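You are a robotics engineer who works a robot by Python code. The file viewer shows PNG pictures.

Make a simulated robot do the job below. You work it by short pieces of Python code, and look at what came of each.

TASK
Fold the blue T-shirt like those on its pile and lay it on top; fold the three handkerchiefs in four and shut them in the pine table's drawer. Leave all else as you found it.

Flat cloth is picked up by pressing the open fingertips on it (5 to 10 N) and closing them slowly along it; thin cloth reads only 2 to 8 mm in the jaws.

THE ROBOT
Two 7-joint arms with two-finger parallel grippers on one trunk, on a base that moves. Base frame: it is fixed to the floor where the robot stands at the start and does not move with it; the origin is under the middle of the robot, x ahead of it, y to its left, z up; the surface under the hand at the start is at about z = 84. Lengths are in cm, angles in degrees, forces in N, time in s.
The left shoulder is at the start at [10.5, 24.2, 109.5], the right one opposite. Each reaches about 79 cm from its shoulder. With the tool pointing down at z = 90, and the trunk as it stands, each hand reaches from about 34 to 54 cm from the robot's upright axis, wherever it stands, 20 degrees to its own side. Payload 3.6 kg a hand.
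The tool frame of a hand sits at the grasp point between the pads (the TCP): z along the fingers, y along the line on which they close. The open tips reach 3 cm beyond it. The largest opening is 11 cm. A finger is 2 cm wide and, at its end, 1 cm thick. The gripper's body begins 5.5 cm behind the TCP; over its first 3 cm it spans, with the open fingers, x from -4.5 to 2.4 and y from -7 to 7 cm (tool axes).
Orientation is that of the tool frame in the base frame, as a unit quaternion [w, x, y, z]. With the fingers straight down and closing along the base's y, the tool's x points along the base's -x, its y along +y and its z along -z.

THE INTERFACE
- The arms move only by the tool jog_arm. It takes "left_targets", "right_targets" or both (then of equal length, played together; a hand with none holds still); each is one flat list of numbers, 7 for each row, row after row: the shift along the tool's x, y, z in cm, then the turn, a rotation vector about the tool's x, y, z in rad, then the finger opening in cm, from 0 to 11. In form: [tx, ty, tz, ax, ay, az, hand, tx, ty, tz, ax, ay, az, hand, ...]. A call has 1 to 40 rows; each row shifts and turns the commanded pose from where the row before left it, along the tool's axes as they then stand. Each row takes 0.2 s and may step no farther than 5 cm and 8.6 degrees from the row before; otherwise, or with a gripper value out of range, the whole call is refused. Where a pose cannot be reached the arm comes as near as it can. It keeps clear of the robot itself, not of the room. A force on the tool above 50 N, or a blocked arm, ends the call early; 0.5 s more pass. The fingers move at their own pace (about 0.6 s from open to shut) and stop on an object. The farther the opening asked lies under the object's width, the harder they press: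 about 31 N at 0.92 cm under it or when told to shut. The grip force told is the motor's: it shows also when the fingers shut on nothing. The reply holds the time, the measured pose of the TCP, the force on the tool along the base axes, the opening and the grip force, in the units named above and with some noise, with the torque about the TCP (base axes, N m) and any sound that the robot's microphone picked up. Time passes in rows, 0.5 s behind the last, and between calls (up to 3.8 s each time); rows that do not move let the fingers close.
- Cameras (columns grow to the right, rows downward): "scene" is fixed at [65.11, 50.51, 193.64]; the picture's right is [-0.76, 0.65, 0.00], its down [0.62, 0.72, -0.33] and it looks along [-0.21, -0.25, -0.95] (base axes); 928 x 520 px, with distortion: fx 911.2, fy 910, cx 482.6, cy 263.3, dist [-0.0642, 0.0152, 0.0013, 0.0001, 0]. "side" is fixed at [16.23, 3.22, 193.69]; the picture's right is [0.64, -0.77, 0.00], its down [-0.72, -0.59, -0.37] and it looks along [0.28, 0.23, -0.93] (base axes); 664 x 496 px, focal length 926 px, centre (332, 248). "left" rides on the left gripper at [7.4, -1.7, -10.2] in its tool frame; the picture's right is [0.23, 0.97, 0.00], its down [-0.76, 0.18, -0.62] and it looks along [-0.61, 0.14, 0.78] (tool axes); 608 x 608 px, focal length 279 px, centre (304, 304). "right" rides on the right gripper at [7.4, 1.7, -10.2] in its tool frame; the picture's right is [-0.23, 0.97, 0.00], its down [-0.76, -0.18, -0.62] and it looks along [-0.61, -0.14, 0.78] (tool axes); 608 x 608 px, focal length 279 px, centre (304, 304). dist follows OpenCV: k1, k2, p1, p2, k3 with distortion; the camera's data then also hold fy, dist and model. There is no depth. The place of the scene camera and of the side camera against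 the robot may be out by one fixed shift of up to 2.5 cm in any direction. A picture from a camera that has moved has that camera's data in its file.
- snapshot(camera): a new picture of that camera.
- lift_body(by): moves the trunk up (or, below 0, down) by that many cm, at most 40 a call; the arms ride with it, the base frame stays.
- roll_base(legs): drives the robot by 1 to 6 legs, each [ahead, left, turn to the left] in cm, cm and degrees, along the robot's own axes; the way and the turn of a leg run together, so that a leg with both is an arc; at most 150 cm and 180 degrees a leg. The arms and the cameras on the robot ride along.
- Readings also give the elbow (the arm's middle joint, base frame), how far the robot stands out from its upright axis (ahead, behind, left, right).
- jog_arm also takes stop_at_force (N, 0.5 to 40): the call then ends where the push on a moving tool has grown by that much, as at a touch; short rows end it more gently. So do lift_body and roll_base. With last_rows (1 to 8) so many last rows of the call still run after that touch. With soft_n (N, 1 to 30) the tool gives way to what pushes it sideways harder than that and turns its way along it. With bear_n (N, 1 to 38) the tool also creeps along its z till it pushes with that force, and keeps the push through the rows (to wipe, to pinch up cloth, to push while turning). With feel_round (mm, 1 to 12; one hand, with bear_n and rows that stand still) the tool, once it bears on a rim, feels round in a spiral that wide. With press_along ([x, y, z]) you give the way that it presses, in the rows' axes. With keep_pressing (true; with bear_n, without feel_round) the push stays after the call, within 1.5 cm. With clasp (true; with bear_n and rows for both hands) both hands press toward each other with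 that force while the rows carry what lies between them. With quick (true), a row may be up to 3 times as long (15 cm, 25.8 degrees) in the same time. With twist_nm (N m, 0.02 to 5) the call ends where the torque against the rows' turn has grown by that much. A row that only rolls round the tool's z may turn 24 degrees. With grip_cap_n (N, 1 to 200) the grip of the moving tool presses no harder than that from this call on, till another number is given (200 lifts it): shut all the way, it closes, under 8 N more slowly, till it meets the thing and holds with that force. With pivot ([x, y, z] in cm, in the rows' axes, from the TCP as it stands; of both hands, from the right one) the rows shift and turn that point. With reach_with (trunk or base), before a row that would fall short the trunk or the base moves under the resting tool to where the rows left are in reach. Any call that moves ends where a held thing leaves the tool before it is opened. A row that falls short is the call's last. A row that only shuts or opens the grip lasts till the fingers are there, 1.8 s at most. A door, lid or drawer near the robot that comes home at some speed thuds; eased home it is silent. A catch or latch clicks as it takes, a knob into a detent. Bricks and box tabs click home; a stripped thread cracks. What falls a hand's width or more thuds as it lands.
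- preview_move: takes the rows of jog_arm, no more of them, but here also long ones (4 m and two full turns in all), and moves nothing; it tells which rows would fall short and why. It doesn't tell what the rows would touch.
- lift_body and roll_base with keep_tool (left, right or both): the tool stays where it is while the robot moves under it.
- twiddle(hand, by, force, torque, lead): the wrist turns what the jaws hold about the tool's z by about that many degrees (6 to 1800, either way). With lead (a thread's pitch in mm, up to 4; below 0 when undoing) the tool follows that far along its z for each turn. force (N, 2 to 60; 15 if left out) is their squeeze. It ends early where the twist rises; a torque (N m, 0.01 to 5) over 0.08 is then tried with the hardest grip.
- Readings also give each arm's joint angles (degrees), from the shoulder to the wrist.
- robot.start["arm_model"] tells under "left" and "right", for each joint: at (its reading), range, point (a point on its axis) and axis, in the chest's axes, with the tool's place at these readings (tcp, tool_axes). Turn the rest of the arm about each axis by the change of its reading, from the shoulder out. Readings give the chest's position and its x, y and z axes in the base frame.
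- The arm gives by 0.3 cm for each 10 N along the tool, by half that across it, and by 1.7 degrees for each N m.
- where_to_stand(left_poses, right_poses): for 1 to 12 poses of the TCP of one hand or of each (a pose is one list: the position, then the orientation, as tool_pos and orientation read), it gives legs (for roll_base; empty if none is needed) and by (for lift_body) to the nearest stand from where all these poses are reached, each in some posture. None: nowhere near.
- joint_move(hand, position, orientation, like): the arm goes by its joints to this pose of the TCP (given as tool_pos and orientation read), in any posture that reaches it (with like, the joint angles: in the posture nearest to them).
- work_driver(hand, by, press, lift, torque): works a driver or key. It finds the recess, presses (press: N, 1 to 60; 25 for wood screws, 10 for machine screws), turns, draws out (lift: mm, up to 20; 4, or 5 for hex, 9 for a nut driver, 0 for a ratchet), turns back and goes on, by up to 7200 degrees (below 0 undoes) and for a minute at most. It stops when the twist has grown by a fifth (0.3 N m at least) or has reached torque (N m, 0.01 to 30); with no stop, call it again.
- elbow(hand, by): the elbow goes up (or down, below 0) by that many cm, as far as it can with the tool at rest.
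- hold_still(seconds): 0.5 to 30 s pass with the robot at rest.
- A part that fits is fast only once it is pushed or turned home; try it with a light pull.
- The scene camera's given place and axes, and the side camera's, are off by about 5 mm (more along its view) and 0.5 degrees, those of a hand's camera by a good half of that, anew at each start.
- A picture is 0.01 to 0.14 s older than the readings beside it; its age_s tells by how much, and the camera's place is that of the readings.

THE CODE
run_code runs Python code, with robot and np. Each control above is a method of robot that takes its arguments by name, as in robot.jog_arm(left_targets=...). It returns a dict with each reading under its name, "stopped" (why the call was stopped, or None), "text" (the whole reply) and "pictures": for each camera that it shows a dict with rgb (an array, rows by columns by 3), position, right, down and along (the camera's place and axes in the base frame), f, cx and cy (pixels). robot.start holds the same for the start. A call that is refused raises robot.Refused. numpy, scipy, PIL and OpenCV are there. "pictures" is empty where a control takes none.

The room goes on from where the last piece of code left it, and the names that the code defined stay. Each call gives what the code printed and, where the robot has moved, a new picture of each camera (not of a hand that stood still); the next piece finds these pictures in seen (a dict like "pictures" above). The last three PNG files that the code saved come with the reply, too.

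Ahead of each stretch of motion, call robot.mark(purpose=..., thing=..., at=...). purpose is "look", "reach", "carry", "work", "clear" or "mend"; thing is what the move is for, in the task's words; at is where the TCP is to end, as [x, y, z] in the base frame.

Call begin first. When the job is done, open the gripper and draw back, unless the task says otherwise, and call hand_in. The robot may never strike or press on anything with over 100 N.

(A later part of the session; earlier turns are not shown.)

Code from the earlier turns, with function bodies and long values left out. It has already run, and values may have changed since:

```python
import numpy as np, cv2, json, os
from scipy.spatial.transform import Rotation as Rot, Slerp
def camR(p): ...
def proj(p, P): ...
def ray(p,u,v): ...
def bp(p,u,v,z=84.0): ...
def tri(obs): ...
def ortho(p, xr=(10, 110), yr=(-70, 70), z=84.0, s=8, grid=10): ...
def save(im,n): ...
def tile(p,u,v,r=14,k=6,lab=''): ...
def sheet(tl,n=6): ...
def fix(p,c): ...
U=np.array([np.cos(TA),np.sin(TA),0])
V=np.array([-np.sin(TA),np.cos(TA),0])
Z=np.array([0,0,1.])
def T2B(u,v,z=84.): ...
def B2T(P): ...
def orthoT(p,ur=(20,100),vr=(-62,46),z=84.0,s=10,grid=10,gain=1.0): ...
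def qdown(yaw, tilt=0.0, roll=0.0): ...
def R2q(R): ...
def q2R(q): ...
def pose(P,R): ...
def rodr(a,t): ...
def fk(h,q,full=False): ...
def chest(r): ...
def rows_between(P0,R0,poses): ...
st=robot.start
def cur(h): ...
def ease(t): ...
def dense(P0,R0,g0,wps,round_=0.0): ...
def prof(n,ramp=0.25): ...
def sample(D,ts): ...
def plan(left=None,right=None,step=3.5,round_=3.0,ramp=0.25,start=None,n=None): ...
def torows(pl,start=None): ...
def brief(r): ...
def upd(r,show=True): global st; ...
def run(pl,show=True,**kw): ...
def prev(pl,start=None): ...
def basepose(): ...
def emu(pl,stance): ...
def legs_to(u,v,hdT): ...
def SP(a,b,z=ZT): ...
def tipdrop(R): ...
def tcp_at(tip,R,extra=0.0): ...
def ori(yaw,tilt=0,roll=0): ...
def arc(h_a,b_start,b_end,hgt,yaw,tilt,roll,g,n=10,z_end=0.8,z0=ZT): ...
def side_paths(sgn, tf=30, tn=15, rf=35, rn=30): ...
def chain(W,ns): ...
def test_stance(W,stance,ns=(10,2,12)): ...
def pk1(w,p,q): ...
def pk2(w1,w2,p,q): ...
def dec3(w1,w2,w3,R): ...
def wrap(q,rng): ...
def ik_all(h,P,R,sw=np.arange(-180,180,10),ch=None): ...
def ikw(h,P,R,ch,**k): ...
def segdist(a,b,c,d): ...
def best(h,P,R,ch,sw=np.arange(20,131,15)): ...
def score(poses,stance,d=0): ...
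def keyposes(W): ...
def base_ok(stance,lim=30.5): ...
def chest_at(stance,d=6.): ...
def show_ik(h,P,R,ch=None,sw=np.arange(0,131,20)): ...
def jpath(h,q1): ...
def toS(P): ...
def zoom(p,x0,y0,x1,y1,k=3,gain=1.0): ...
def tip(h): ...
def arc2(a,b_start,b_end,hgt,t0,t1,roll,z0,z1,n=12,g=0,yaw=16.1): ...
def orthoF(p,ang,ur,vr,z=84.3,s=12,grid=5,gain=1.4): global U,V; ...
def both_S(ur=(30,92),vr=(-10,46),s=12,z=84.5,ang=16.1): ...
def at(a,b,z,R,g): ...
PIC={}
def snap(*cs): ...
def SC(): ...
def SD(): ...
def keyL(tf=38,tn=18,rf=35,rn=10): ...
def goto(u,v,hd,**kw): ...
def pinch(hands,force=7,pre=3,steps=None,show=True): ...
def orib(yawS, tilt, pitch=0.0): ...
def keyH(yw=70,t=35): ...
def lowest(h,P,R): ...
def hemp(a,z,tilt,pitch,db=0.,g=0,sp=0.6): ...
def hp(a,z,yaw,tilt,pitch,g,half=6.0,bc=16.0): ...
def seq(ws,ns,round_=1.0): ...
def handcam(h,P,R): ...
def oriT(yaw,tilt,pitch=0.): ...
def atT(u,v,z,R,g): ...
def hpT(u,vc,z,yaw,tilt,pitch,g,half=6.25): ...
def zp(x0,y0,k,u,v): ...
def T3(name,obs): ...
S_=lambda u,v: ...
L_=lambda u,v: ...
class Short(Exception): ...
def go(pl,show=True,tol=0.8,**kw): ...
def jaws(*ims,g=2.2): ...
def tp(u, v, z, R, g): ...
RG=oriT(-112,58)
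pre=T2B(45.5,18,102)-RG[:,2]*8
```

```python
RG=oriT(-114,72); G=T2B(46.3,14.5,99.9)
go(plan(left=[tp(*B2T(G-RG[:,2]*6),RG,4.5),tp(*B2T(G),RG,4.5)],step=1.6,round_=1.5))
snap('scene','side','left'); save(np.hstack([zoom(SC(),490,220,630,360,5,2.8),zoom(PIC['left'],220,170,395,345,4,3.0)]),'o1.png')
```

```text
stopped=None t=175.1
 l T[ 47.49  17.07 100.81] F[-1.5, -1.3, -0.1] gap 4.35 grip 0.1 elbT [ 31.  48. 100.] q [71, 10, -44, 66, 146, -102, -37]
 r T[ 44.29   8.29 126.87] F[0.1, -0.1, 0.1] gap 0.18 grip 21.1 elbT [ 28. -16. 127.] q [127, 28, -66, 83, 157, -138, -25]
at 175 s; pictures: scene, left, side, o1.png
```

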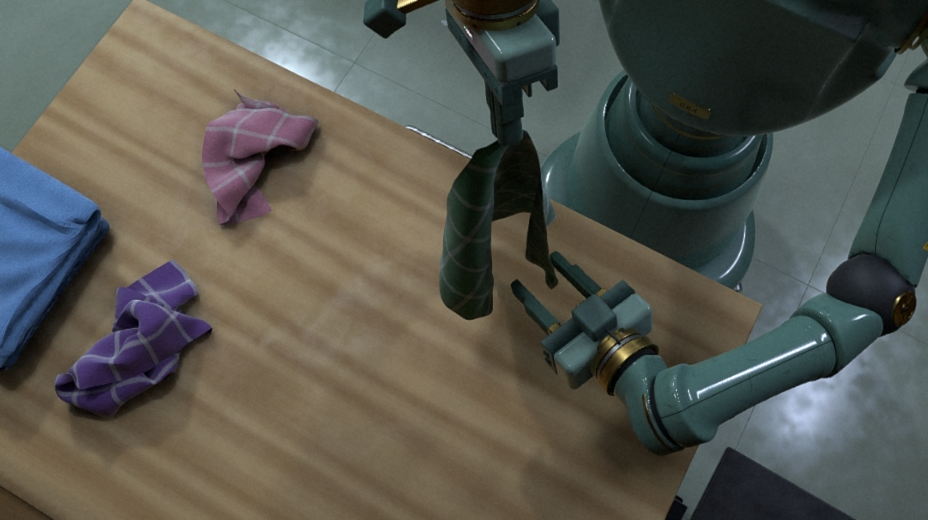

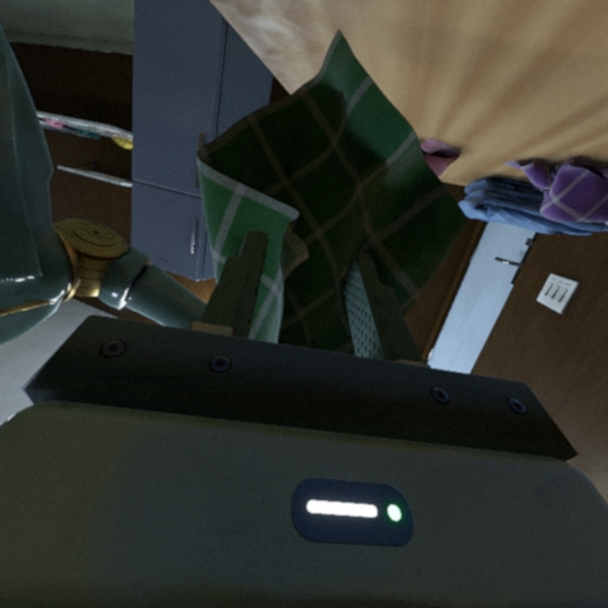

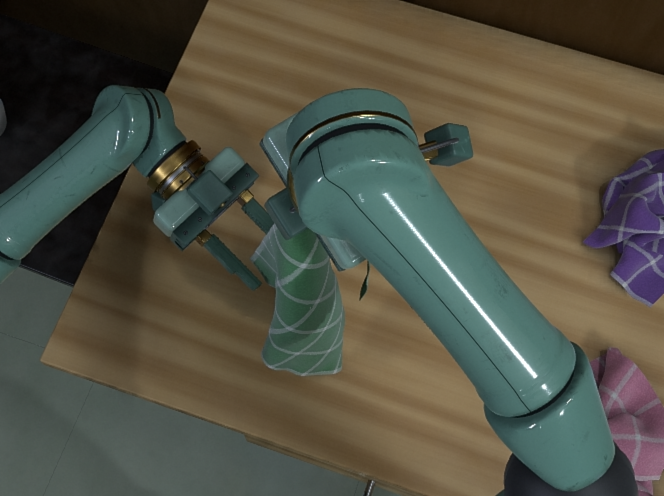

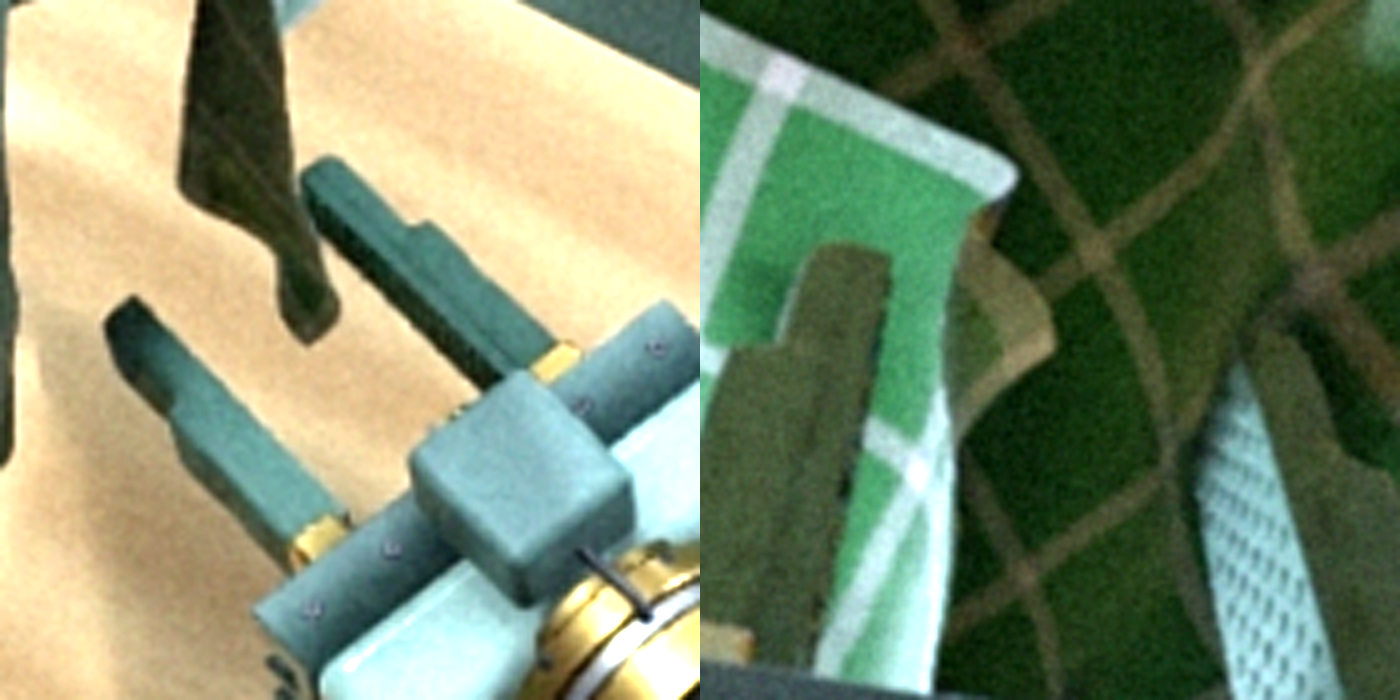

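```python
X,res=tri([(SC(),551.6,288.6),(PIC['left'],308.4-3,256.6)]); P,R=cur('left'); print('corner in tool',(R.T@(X-P)).round(2),res)
def shut(hs,g=0):
    return run({h:[cur(h)+(g,)] for h in hs})
robot.mark(purpose='work',thing='green handkerchief, spread it',at=[float(x) for x in T2B(46,33,118)])
shut(['left']); snap('left'); jaws(PIC['left']['rgb'],g=3)
```

```text
corner in tool [ 1.43 -0.22  0.77] [np.float64(0.07754099533699577), np.float64(0.07754099533700148)]
stopped=None t=175.9
 l T[ 47.48  17.09 100.78] F[-1.6, -1.1, 0.0] gap 0.18 grip 31.1 elbT [ 31.  48. 100.] q [71, 10, -44, 66, 146, -102, -37]
 r T[ 44.3    8.29 126.87] F[0.1, 0.1, 0.2] gap 0.18 grip 21.5 elbT [ 28. -16. 127.] q [127, 28, -66, 83, 157, -138, -25]
at 176 s; pictures: scene, left, side, o1.png
```

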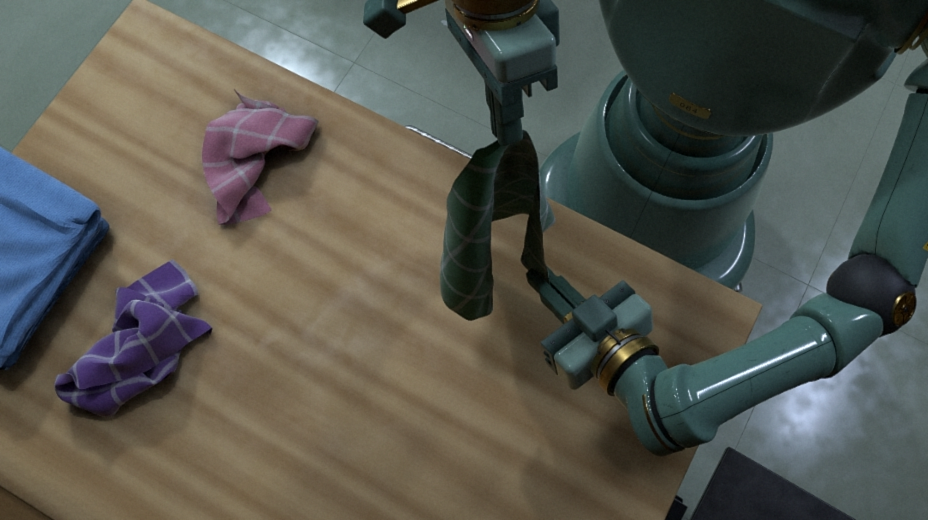

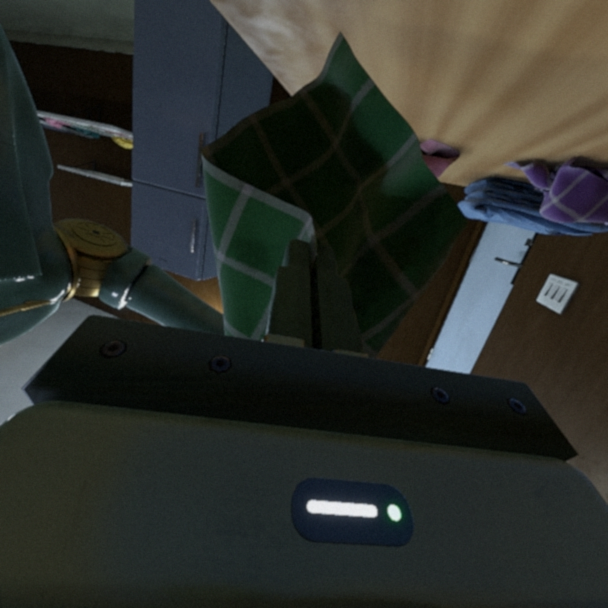

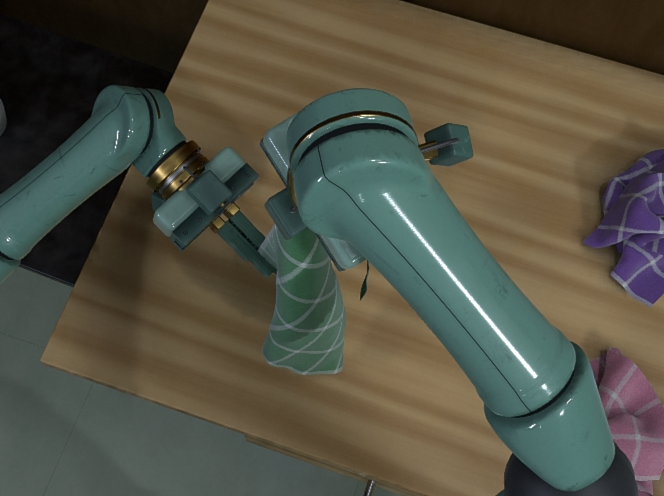

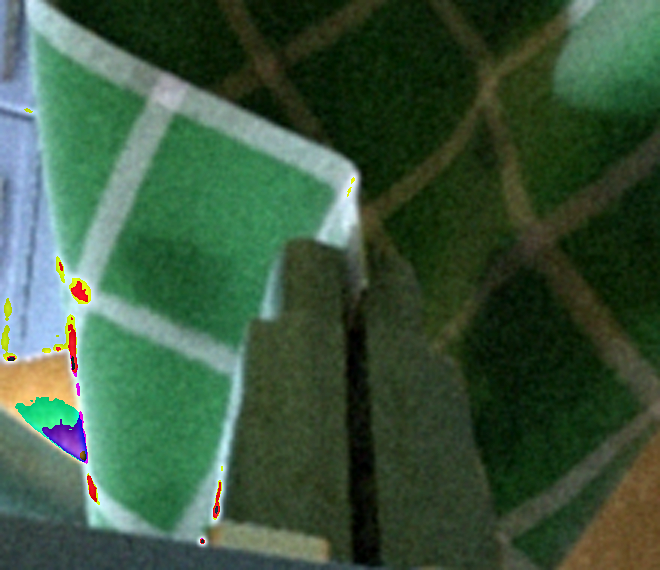

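```python
def jaws(*ims,g=2.2): save(np.hstack([np.clip(cv2.resize(x[160:350,195:415],None,fx=3,fy=3,interpolation=cv2.INTER_CUBIC).astype(float)*g,0,255).astype(np.uint8) for x in ims]),'o1.png')
def tipc(h): P,R=cur(h); return P+3*R[:,2]
def slerp(R0,R1,t): return R0@Rot.from_rotvec(Rot.from_matrix(R0.T@R1).as_rotvec()*t).as_matrix()
def spread(endL,endR,RL1,RR1,n=20,dip=1.0):
    l0,r0=tipc('left'),tipc('right'); l1,r1=T2B(*endL),T2B(*endR)
    m0,m1=(l0+r0)/2,(l1+r1)/2; d0,d1=l0-r0,l1-r1; n0,n1=np.linalg.norm(d0),np.linalg.norm(d1)
    ax=np.cross(d0,d1); ang=np.arctan2(np.linalg.norm(ax),d0@d1); ax/=np.linalg.norm(ax)
    out={'left':[],'right':[]}
    for t in prof(n):
        d=rodr(ax,ang*t)@d0/n0*(n0+(n1-n0)*t-dip*np.sin(np.pi*t)); m=m0+(m1-m0)*t
        for h,s,R1 in (('left',1,RL1),('right',-1,RR1)):
            R=slerp(cur(h)[1],R1,t); out[h].append((m+s*d/2-3*R[:,2],R,0))
    return out
pl=spread((48,33,114.5),(48,9,114.5),oriT(-90,15,10),oriT(90,30,10),n=20)
go(pl); upd(robot.hold_still(seconds=0.5),False); snap('scene','side','left','right')
```

```text
stopped=None t=181.3
 l T[ 47.38  33.81 117.45] F[-0.8, -0.5, -0.8] gap 0.18 grip 31.2 elbT [ 30.  59. 121.] q [115, 32, -68, 88, 145, -126, 14]
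 r T[ 47.63   7.5  117.02] F[-0.2, -0.4, 0.6] gap 0.18 grip 21.6 elbT [ 28. -21. 119.] q [111, 39, -67, 91, 143, -108, 0]
at 182 s; pictures: scene, right, left, side
```

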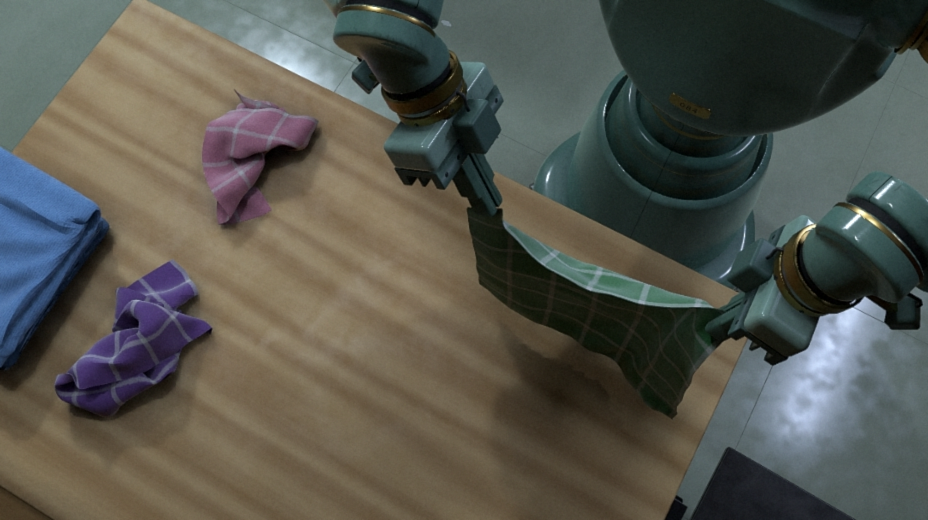

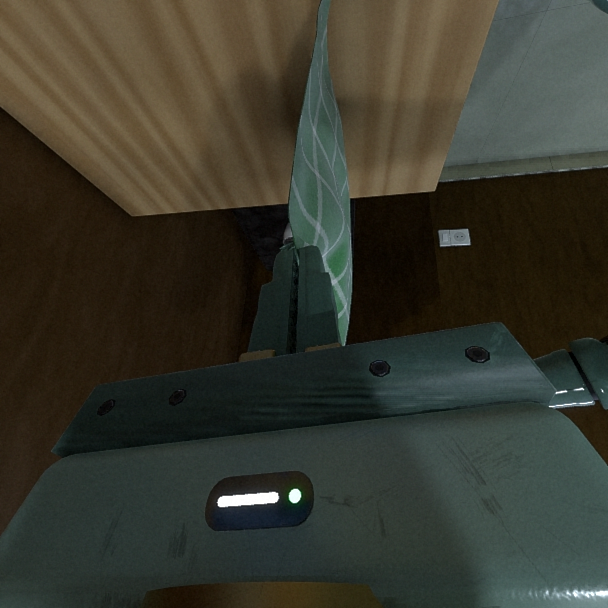

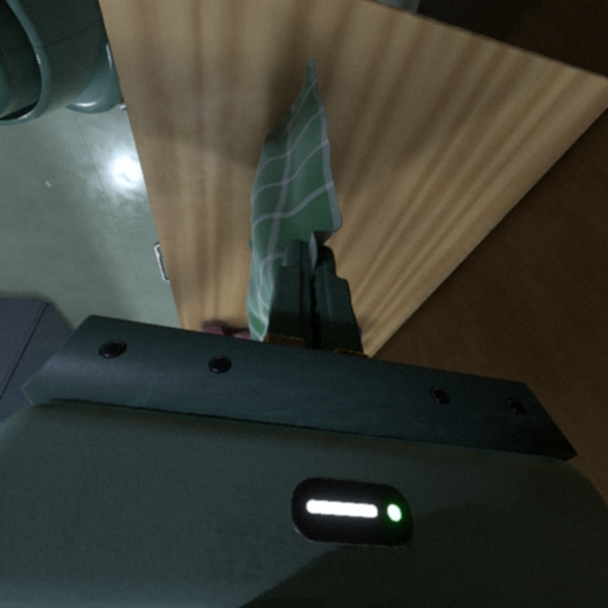

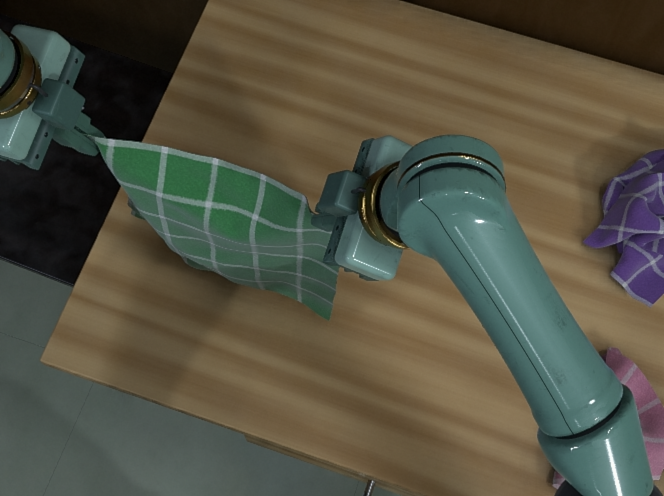

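```python
T3('BL',[(SC(),674,417),(SD(),132,212),(PIC['left'],311-3,62)]); T3('BR',[(SC(),480,283),(SD(),331,320)])
print(B2T(tipc('left')),B2T(tipc('right')))
save(np.hstack([zoom(SC(),450,180,750,430,3,2.4),zoom(SD(),70,100,370,350,3,1.6)]),'o1.png')
```

```text
BL [51.2 35.5 89.2] [0.03 0.27 0.3 ]
BR [46.9  7.9 86.9] [0.1 0.1]
[ 47.90282311  33.01881215 114.55785165] [ 48.01360087   9.03487666 114.51717888]
at 182 s; pictures: o1.png
```

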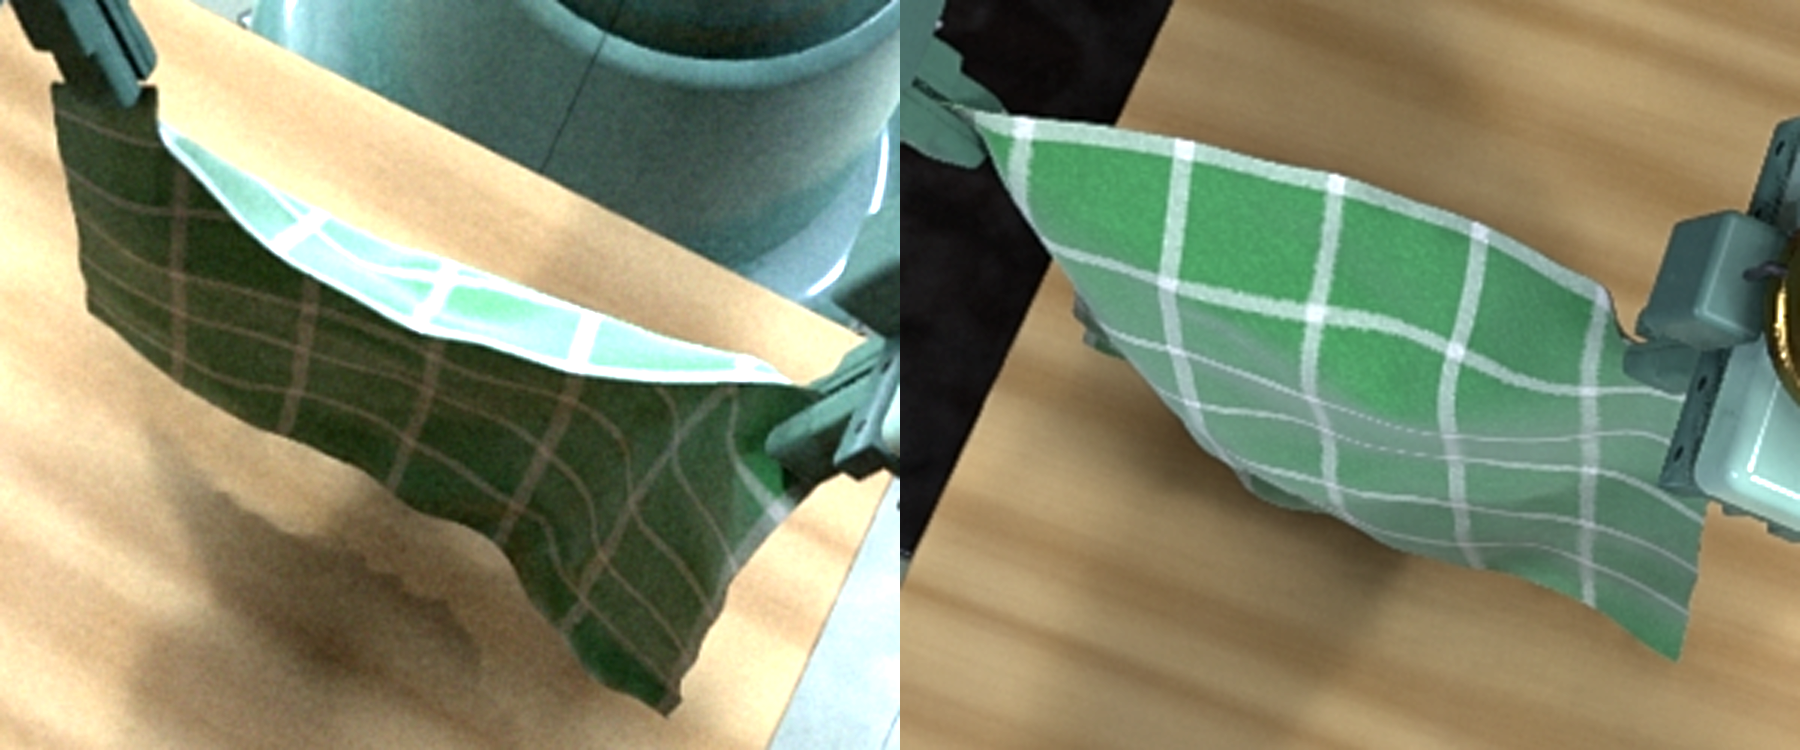

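```python
def two(u,z,pitch,vc,half=12.0,tl=15,tr=30,g=0,du=0.,dz=0.):
    return tp(u+du,vc+half,z+dz,oriT(-90,tl,pitch),g), tp(u-du,vc-half,z-dz,oriT(90,tr,pitch),g)
VC=20
pl=seq([[two(36,114.5,3,VC,12.1),two(26,112,0,VC,12.2),two(26,107,0,VC,12.2)],[two(34,106.5,-3,VC,12.2),two(44,102.5,-5,VC,12.2),two(54,95,0,VC,12.2),two(60.5,89,5,VC,12.2)]],[14,22],round_=3)
robot.mark(purpose='work',thing='green handkerchief, lay it flat',at=[float(x) for x in pl['left'][-1][0]])
go(pl); snap('scene','side','left','right')
def both_T(ur,vr,s=16,z=84.3): save(np.hstack([orthoT(SC(),ur,vr,z,s,5,1.5),orthoT(SD(),ur,vr,z,s,5,1.5)]),'o1.png')
both_T((28,70),(0,42))
```

```text
stopped=None t=189.7
 l T[60.31 33.04 91.91] F[-0.8, -0.3, -0.4] gap 0.18 grip 31.1 elbT [ 33.  51. 107.] q [88, 17, -66, 54, 110, -103, -25]
 r T[60.36  6.24 91.56] F[-0.4, -0.2, 1.0] gap 0.18 grip 21.8 elbT [ 32. -14. 107.] q [86, 24, -67, 54, 121, -92, -39]
at 190 s; pictures: scene, right, left, side, o1.png
```

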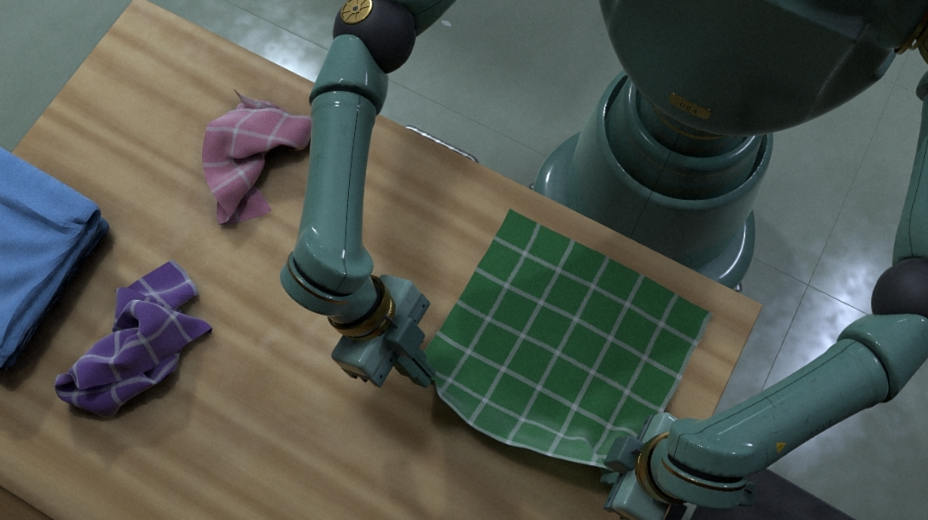

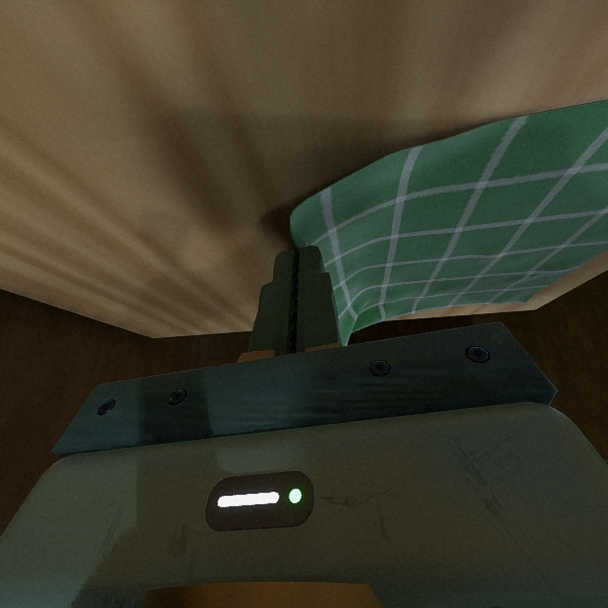

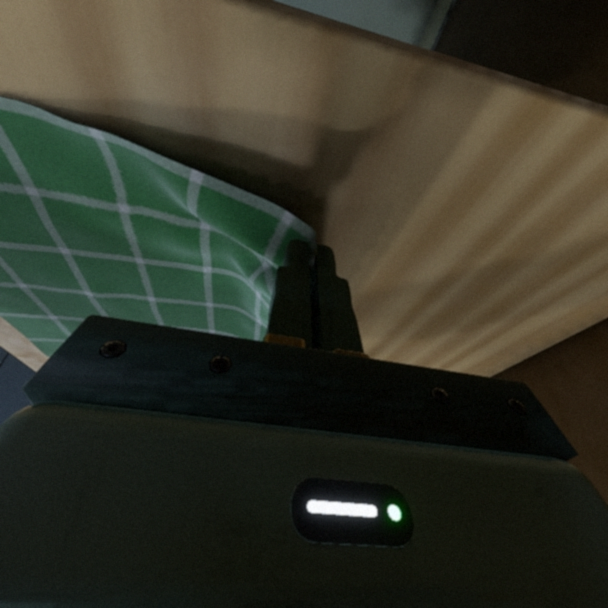

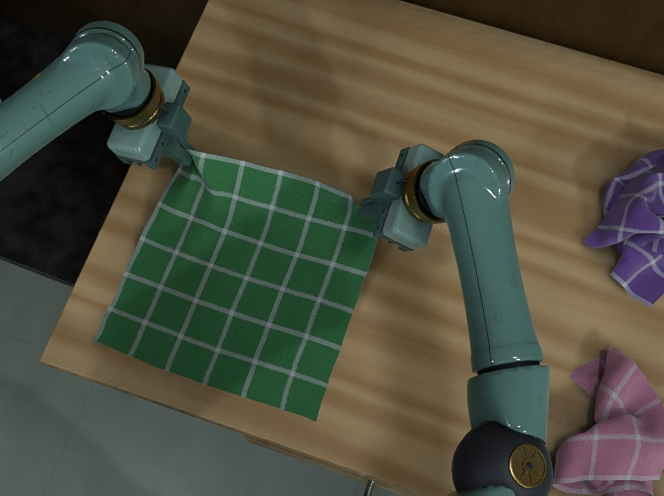

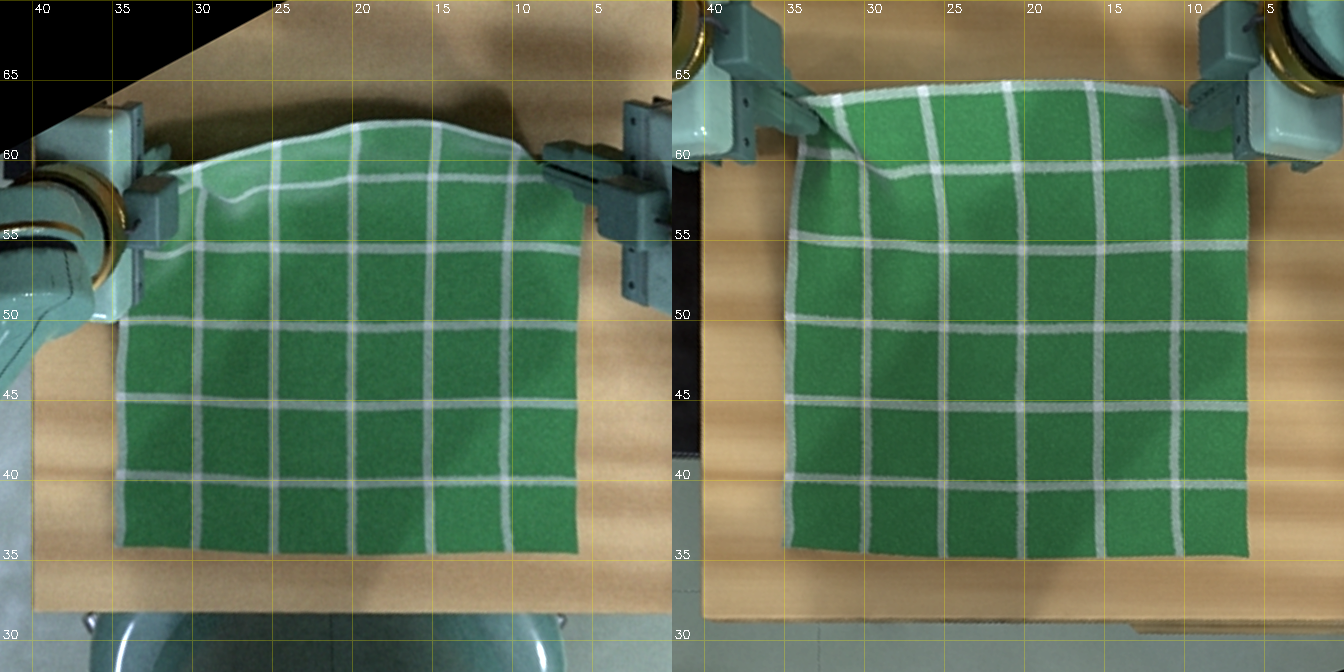

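```python
VC=20.4
ks=[two(56.5,93.3,12,VC,12.3),two(50,94.6,25,VC,12.3),two(43,91.5,40,VC,12.35,15,25),two(37.7,86.0,50,VC,12.35,12,20)]
print(lowest('left',*ks[-1][0][:2]),lowest('right',*ks[-1][1][:2]))
pl=seq([ks],[22],round_=3)
robot.mark(purpose='work',thing='green handkerchief, first fold',at=[float(x) for x in pl['left'][-1][0]])
go(pl); snap('scene','side','left','right'); both_T((28,60),(0,42),s=18)
```

```text
(np.float64(85.7), np.float64(89.6), np.float64(94.8)) (np.float64(85.2), np.float64(88.6), np.float64(94.3))
PREVIEW: left hand would fall short: row 21 (row 21: joint 4 at its end (1 is at the shoulder); short by 1.0 cm and 1.0 degrees; the last pose is in reach with the trunk moved by 5.0 cm; with reach_with the robot looks for a place from which the rows are in reach)
right hand would fall short: row 21 (row 21: joint 4 at its end (1 is at the shoulder); short by 0.7 cm and 1.0 degrees; the last pose is in reach with the trunk moved by 5.0 cm; with reach_with the robot looks for a place from which the rows are in reach)
Traceback (most recent call last):
  File "code68", line 7, in <module>
    go(pl); snap('scene','side','left','right'); both_T((28,60),(0,42),s=18)
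    ~~^^^^
  File "code55", line 5, in go
    if not t.startswith('every'): print('PREVIEW:',t); raise Short('not run')
                                                       ^^^^^^^^^^^^^^^^^^^^^^
Short: not run
at 190 s; pictures: scene, side
```

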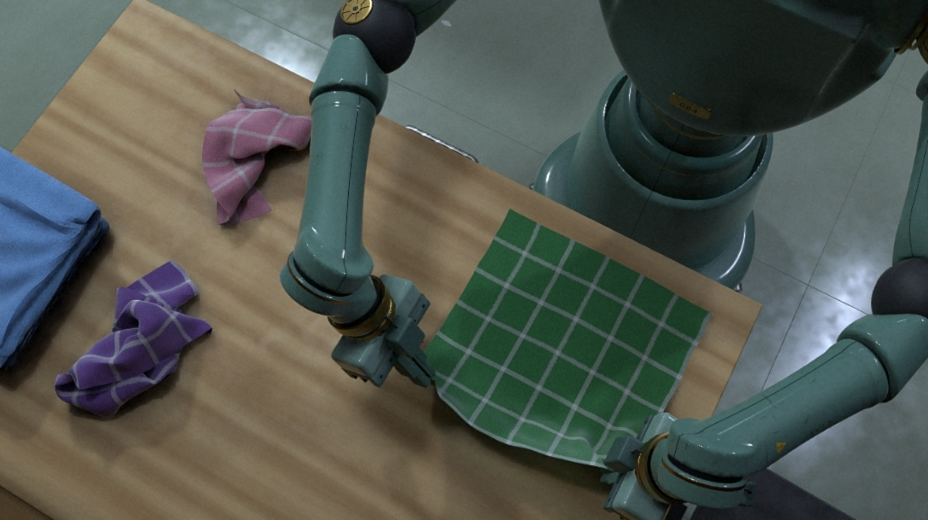

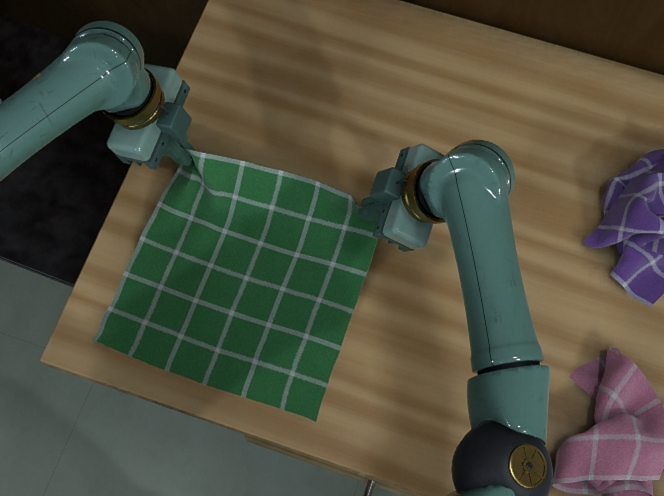

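```python
go(seq([[two(58.5,92,10,VC,12.3),two(55,93.9,20,VC,12.3)]],[6],round_=2),show=False)
b,hd=basepose(); tg=B2T(b-U*10); goto(tg[0],tg[1],hd-20.8)
go(seq([[two(41,90.5,42,VC,12.35,14,24),two(37.7,86.0,50,VC,12.35,12,20)]],[11],round_=3)); snap('scene','side','left','right'); both_T((28,60),(0,42),s=18)
```

```text
base [-16.5  20.4   0. ] 0.1 None
stopped=None t=196.0
 l T[35.44 33.35 87.91] F[-1.1, -0.3, -1.4] gap 0.18 grip 31.2 elbT [11. 65. 98.] q [60, 44, -72, 126, 39, -85, 10]
 r T[35.63  7.01 87.73] F[0.8, -1.1, 0.5] gap 0.18 grip 21.3 elbT [ 10. -26.  99.] q [58, 50, -70, 126, 38, -68, 0]
at 196 s; pictures: scene, right, left, side, o1.png
```

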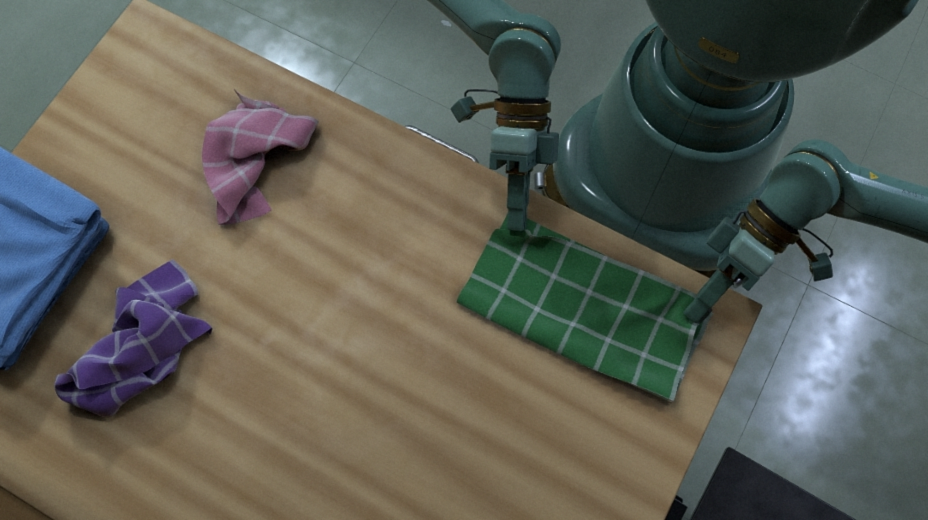

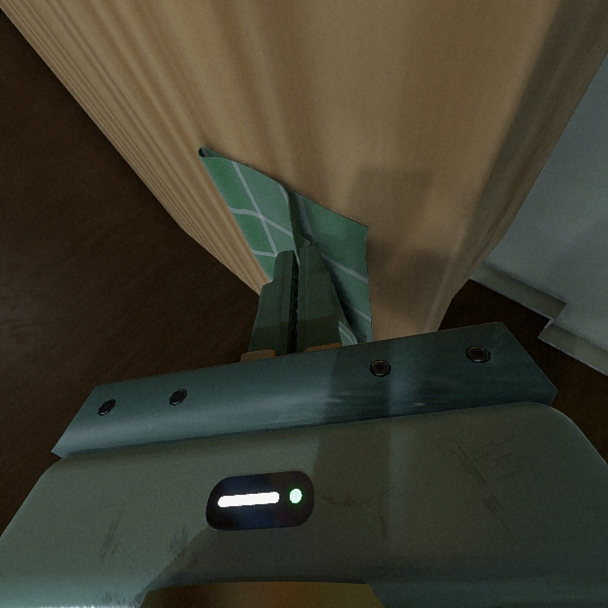

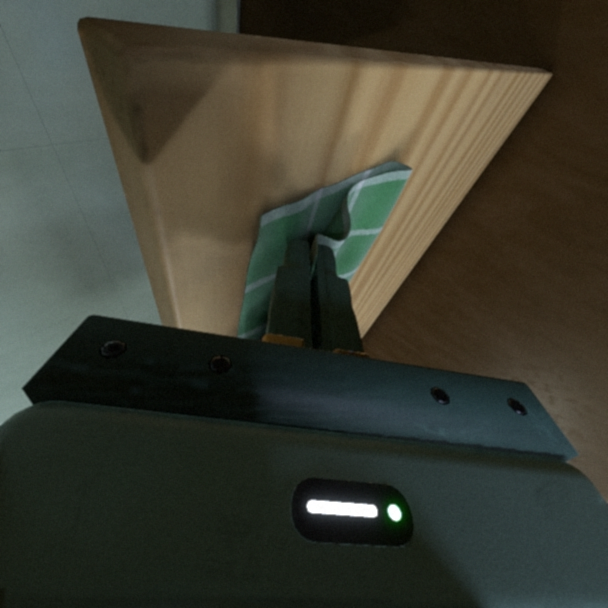

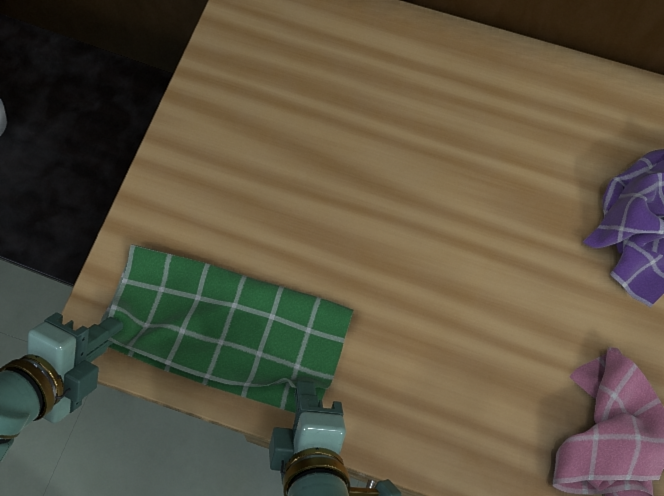

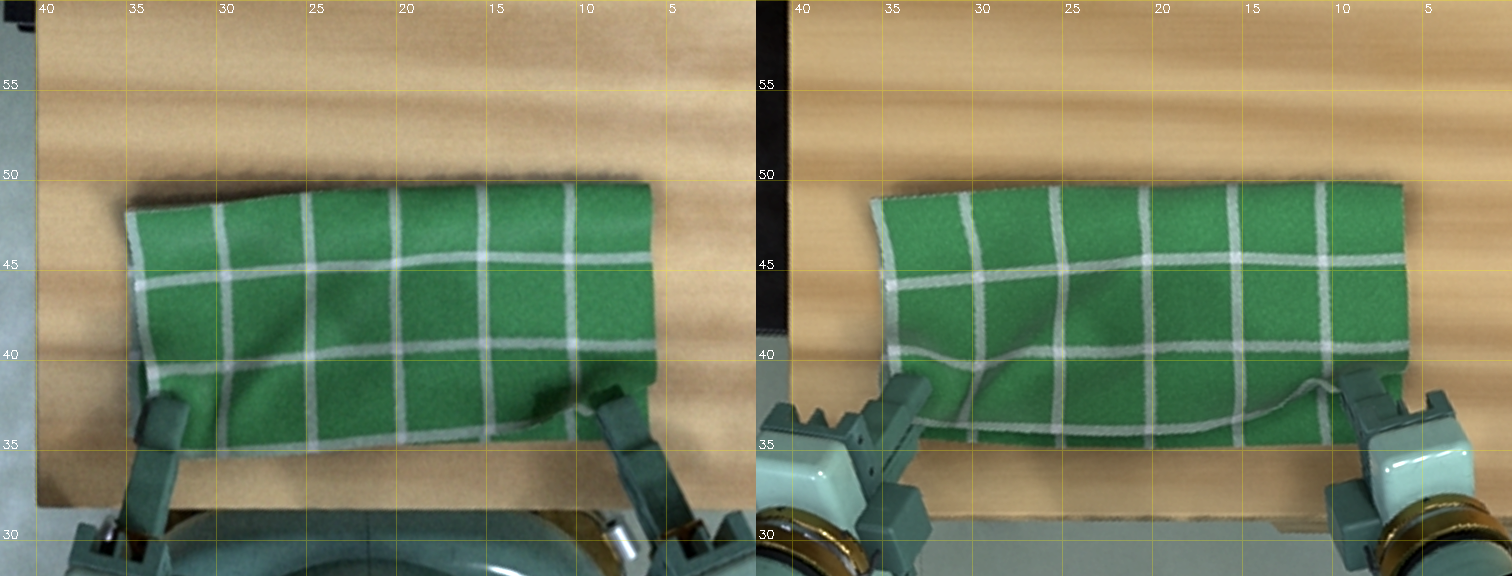

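```python
RLf,RRf=cur('left')[1],cur('right')[1]
go(plan(left=[tp(38.7,32.9,85.5,RLf,0)],right=[tp(37.3,8.2,85.2,RRf,0)],n=3),show=False)
robot.mark(purpose='clear',thing='green handkerchief',at=[float(x) for x in T2B(33,8,92)])
def open_upper(hs,g=2.5,n=2):
    W={}
    for h in hs:
        P,R=cur(h); y=R[:,1]*np.sign(R[2,1]); W[h]=[(P+y*g*0.4,R,g)]
    return plan(**W,n=n,ramp=0)
go(open_upper(['left','right'])); snap('scene','side','left','right'); both_T((28,60),(0,42),s=18)
```

```text
stopped=None t=198.0
 l T[37.11 33.52 88.11] F[-1.5, -0.2, -1.5] gap 2.46 grip 0.1 elbT [12. 64. 98.] q [61, 43, -71, 123, 40, -84, 7]
 r T[35.71  7.22 87.79] F[0.6, -1.2, 0.5] gap 2.45 grip 0.0 elbT [ 10. -25.  99.] q [58, 50, -69, 126, 37, -68, 0]
at 198 s; pictures: scene, right, left, side, o1.png
```

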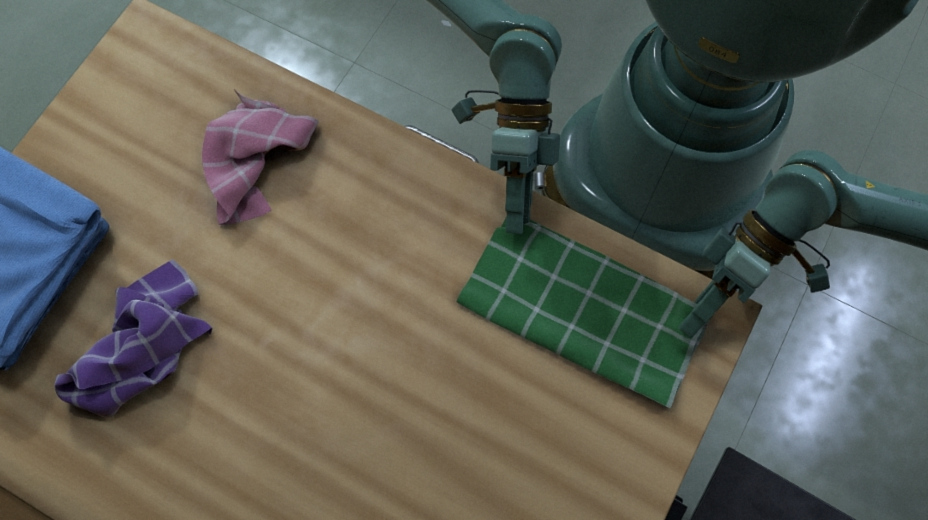

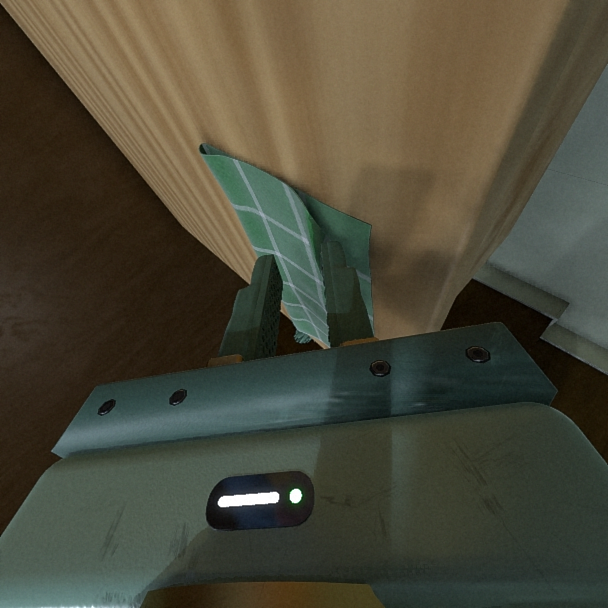

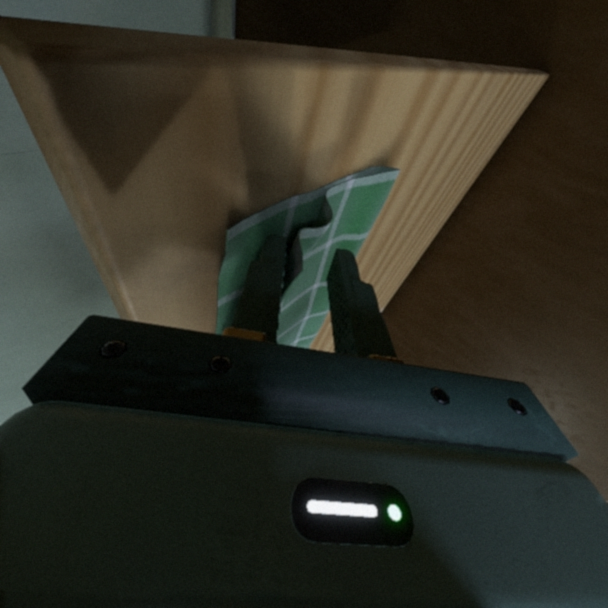

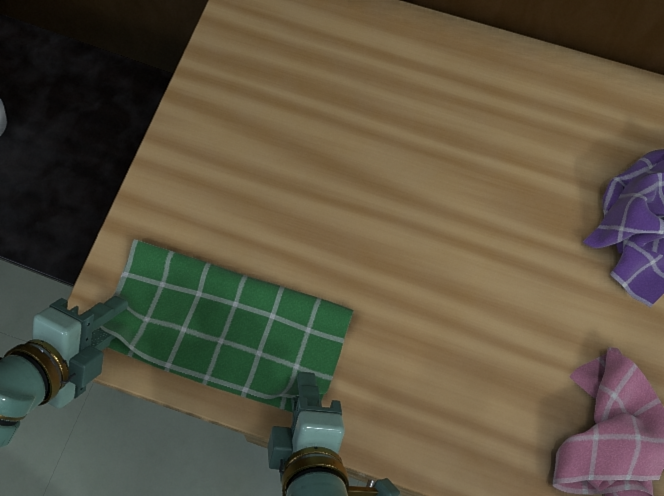

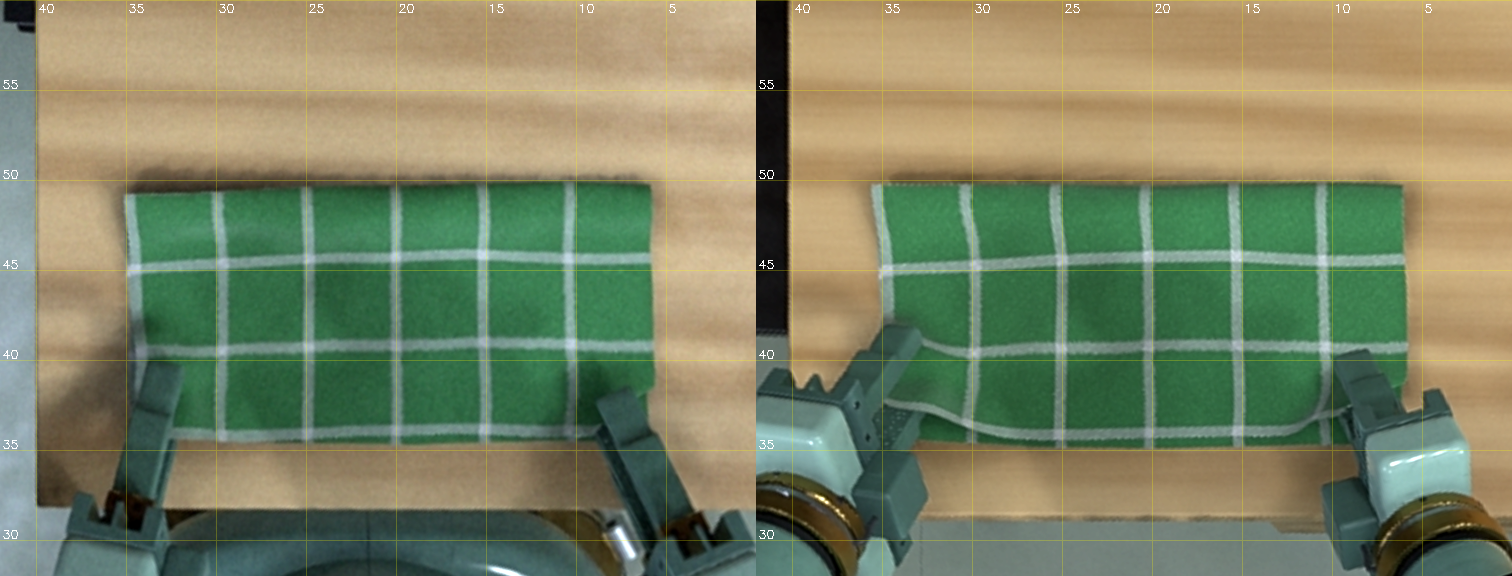

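```python
def withdraw(hs,back=4.0,up=7.0,g=3.0,d=None):
    W={}
    for h in hs:
        P,R=cur(h); dd=(-U+V*(0.3 if h=='left' else -0.3)) if d is None else d
        W[h]=[(P+dd*back,R,g),(P+dd*(back+0.5)+Z*up,R,g)]
    return W
W=withdraw(['left','right'],up=4)
W['left'].append(tp(36,31,95,oriT(-50,15,20),3)); W['right'].append(tp(36,2,97,oriT(55,15,20),3))
go(plan(**W,step=2.2,round_=1.5),show=False); snap(); both_T((28,60),(0,42),s=18)
robot.mark(purpose='reach',thing='green handkerchief, right end',at=[float(x) for x in T2B(42.6,8,87)])
goto(-9,4,0); print(brief(st))
```

```text
base [-8.9  4.2  0. ] -0.3 None
stopped=None t=203.7
 l T[42.23 14.73 97.48] F[-1.0, -0.2, -1.0] gap 3.07 grip 0.1 elbT [ 25.  45. 103.] q [76, 37, -60, 123, 91, -114, 58]
 r T[ 42.25 -15.53  99.54] F[0.1, -0.2, 0.0] gap 3.05 grip 0.1 elbT [ 20. -44. 108.] q [82, 53, -62, 125, 98, -101, 40]
at 204 s; pictures: scene, right, left, side, o1.png
```

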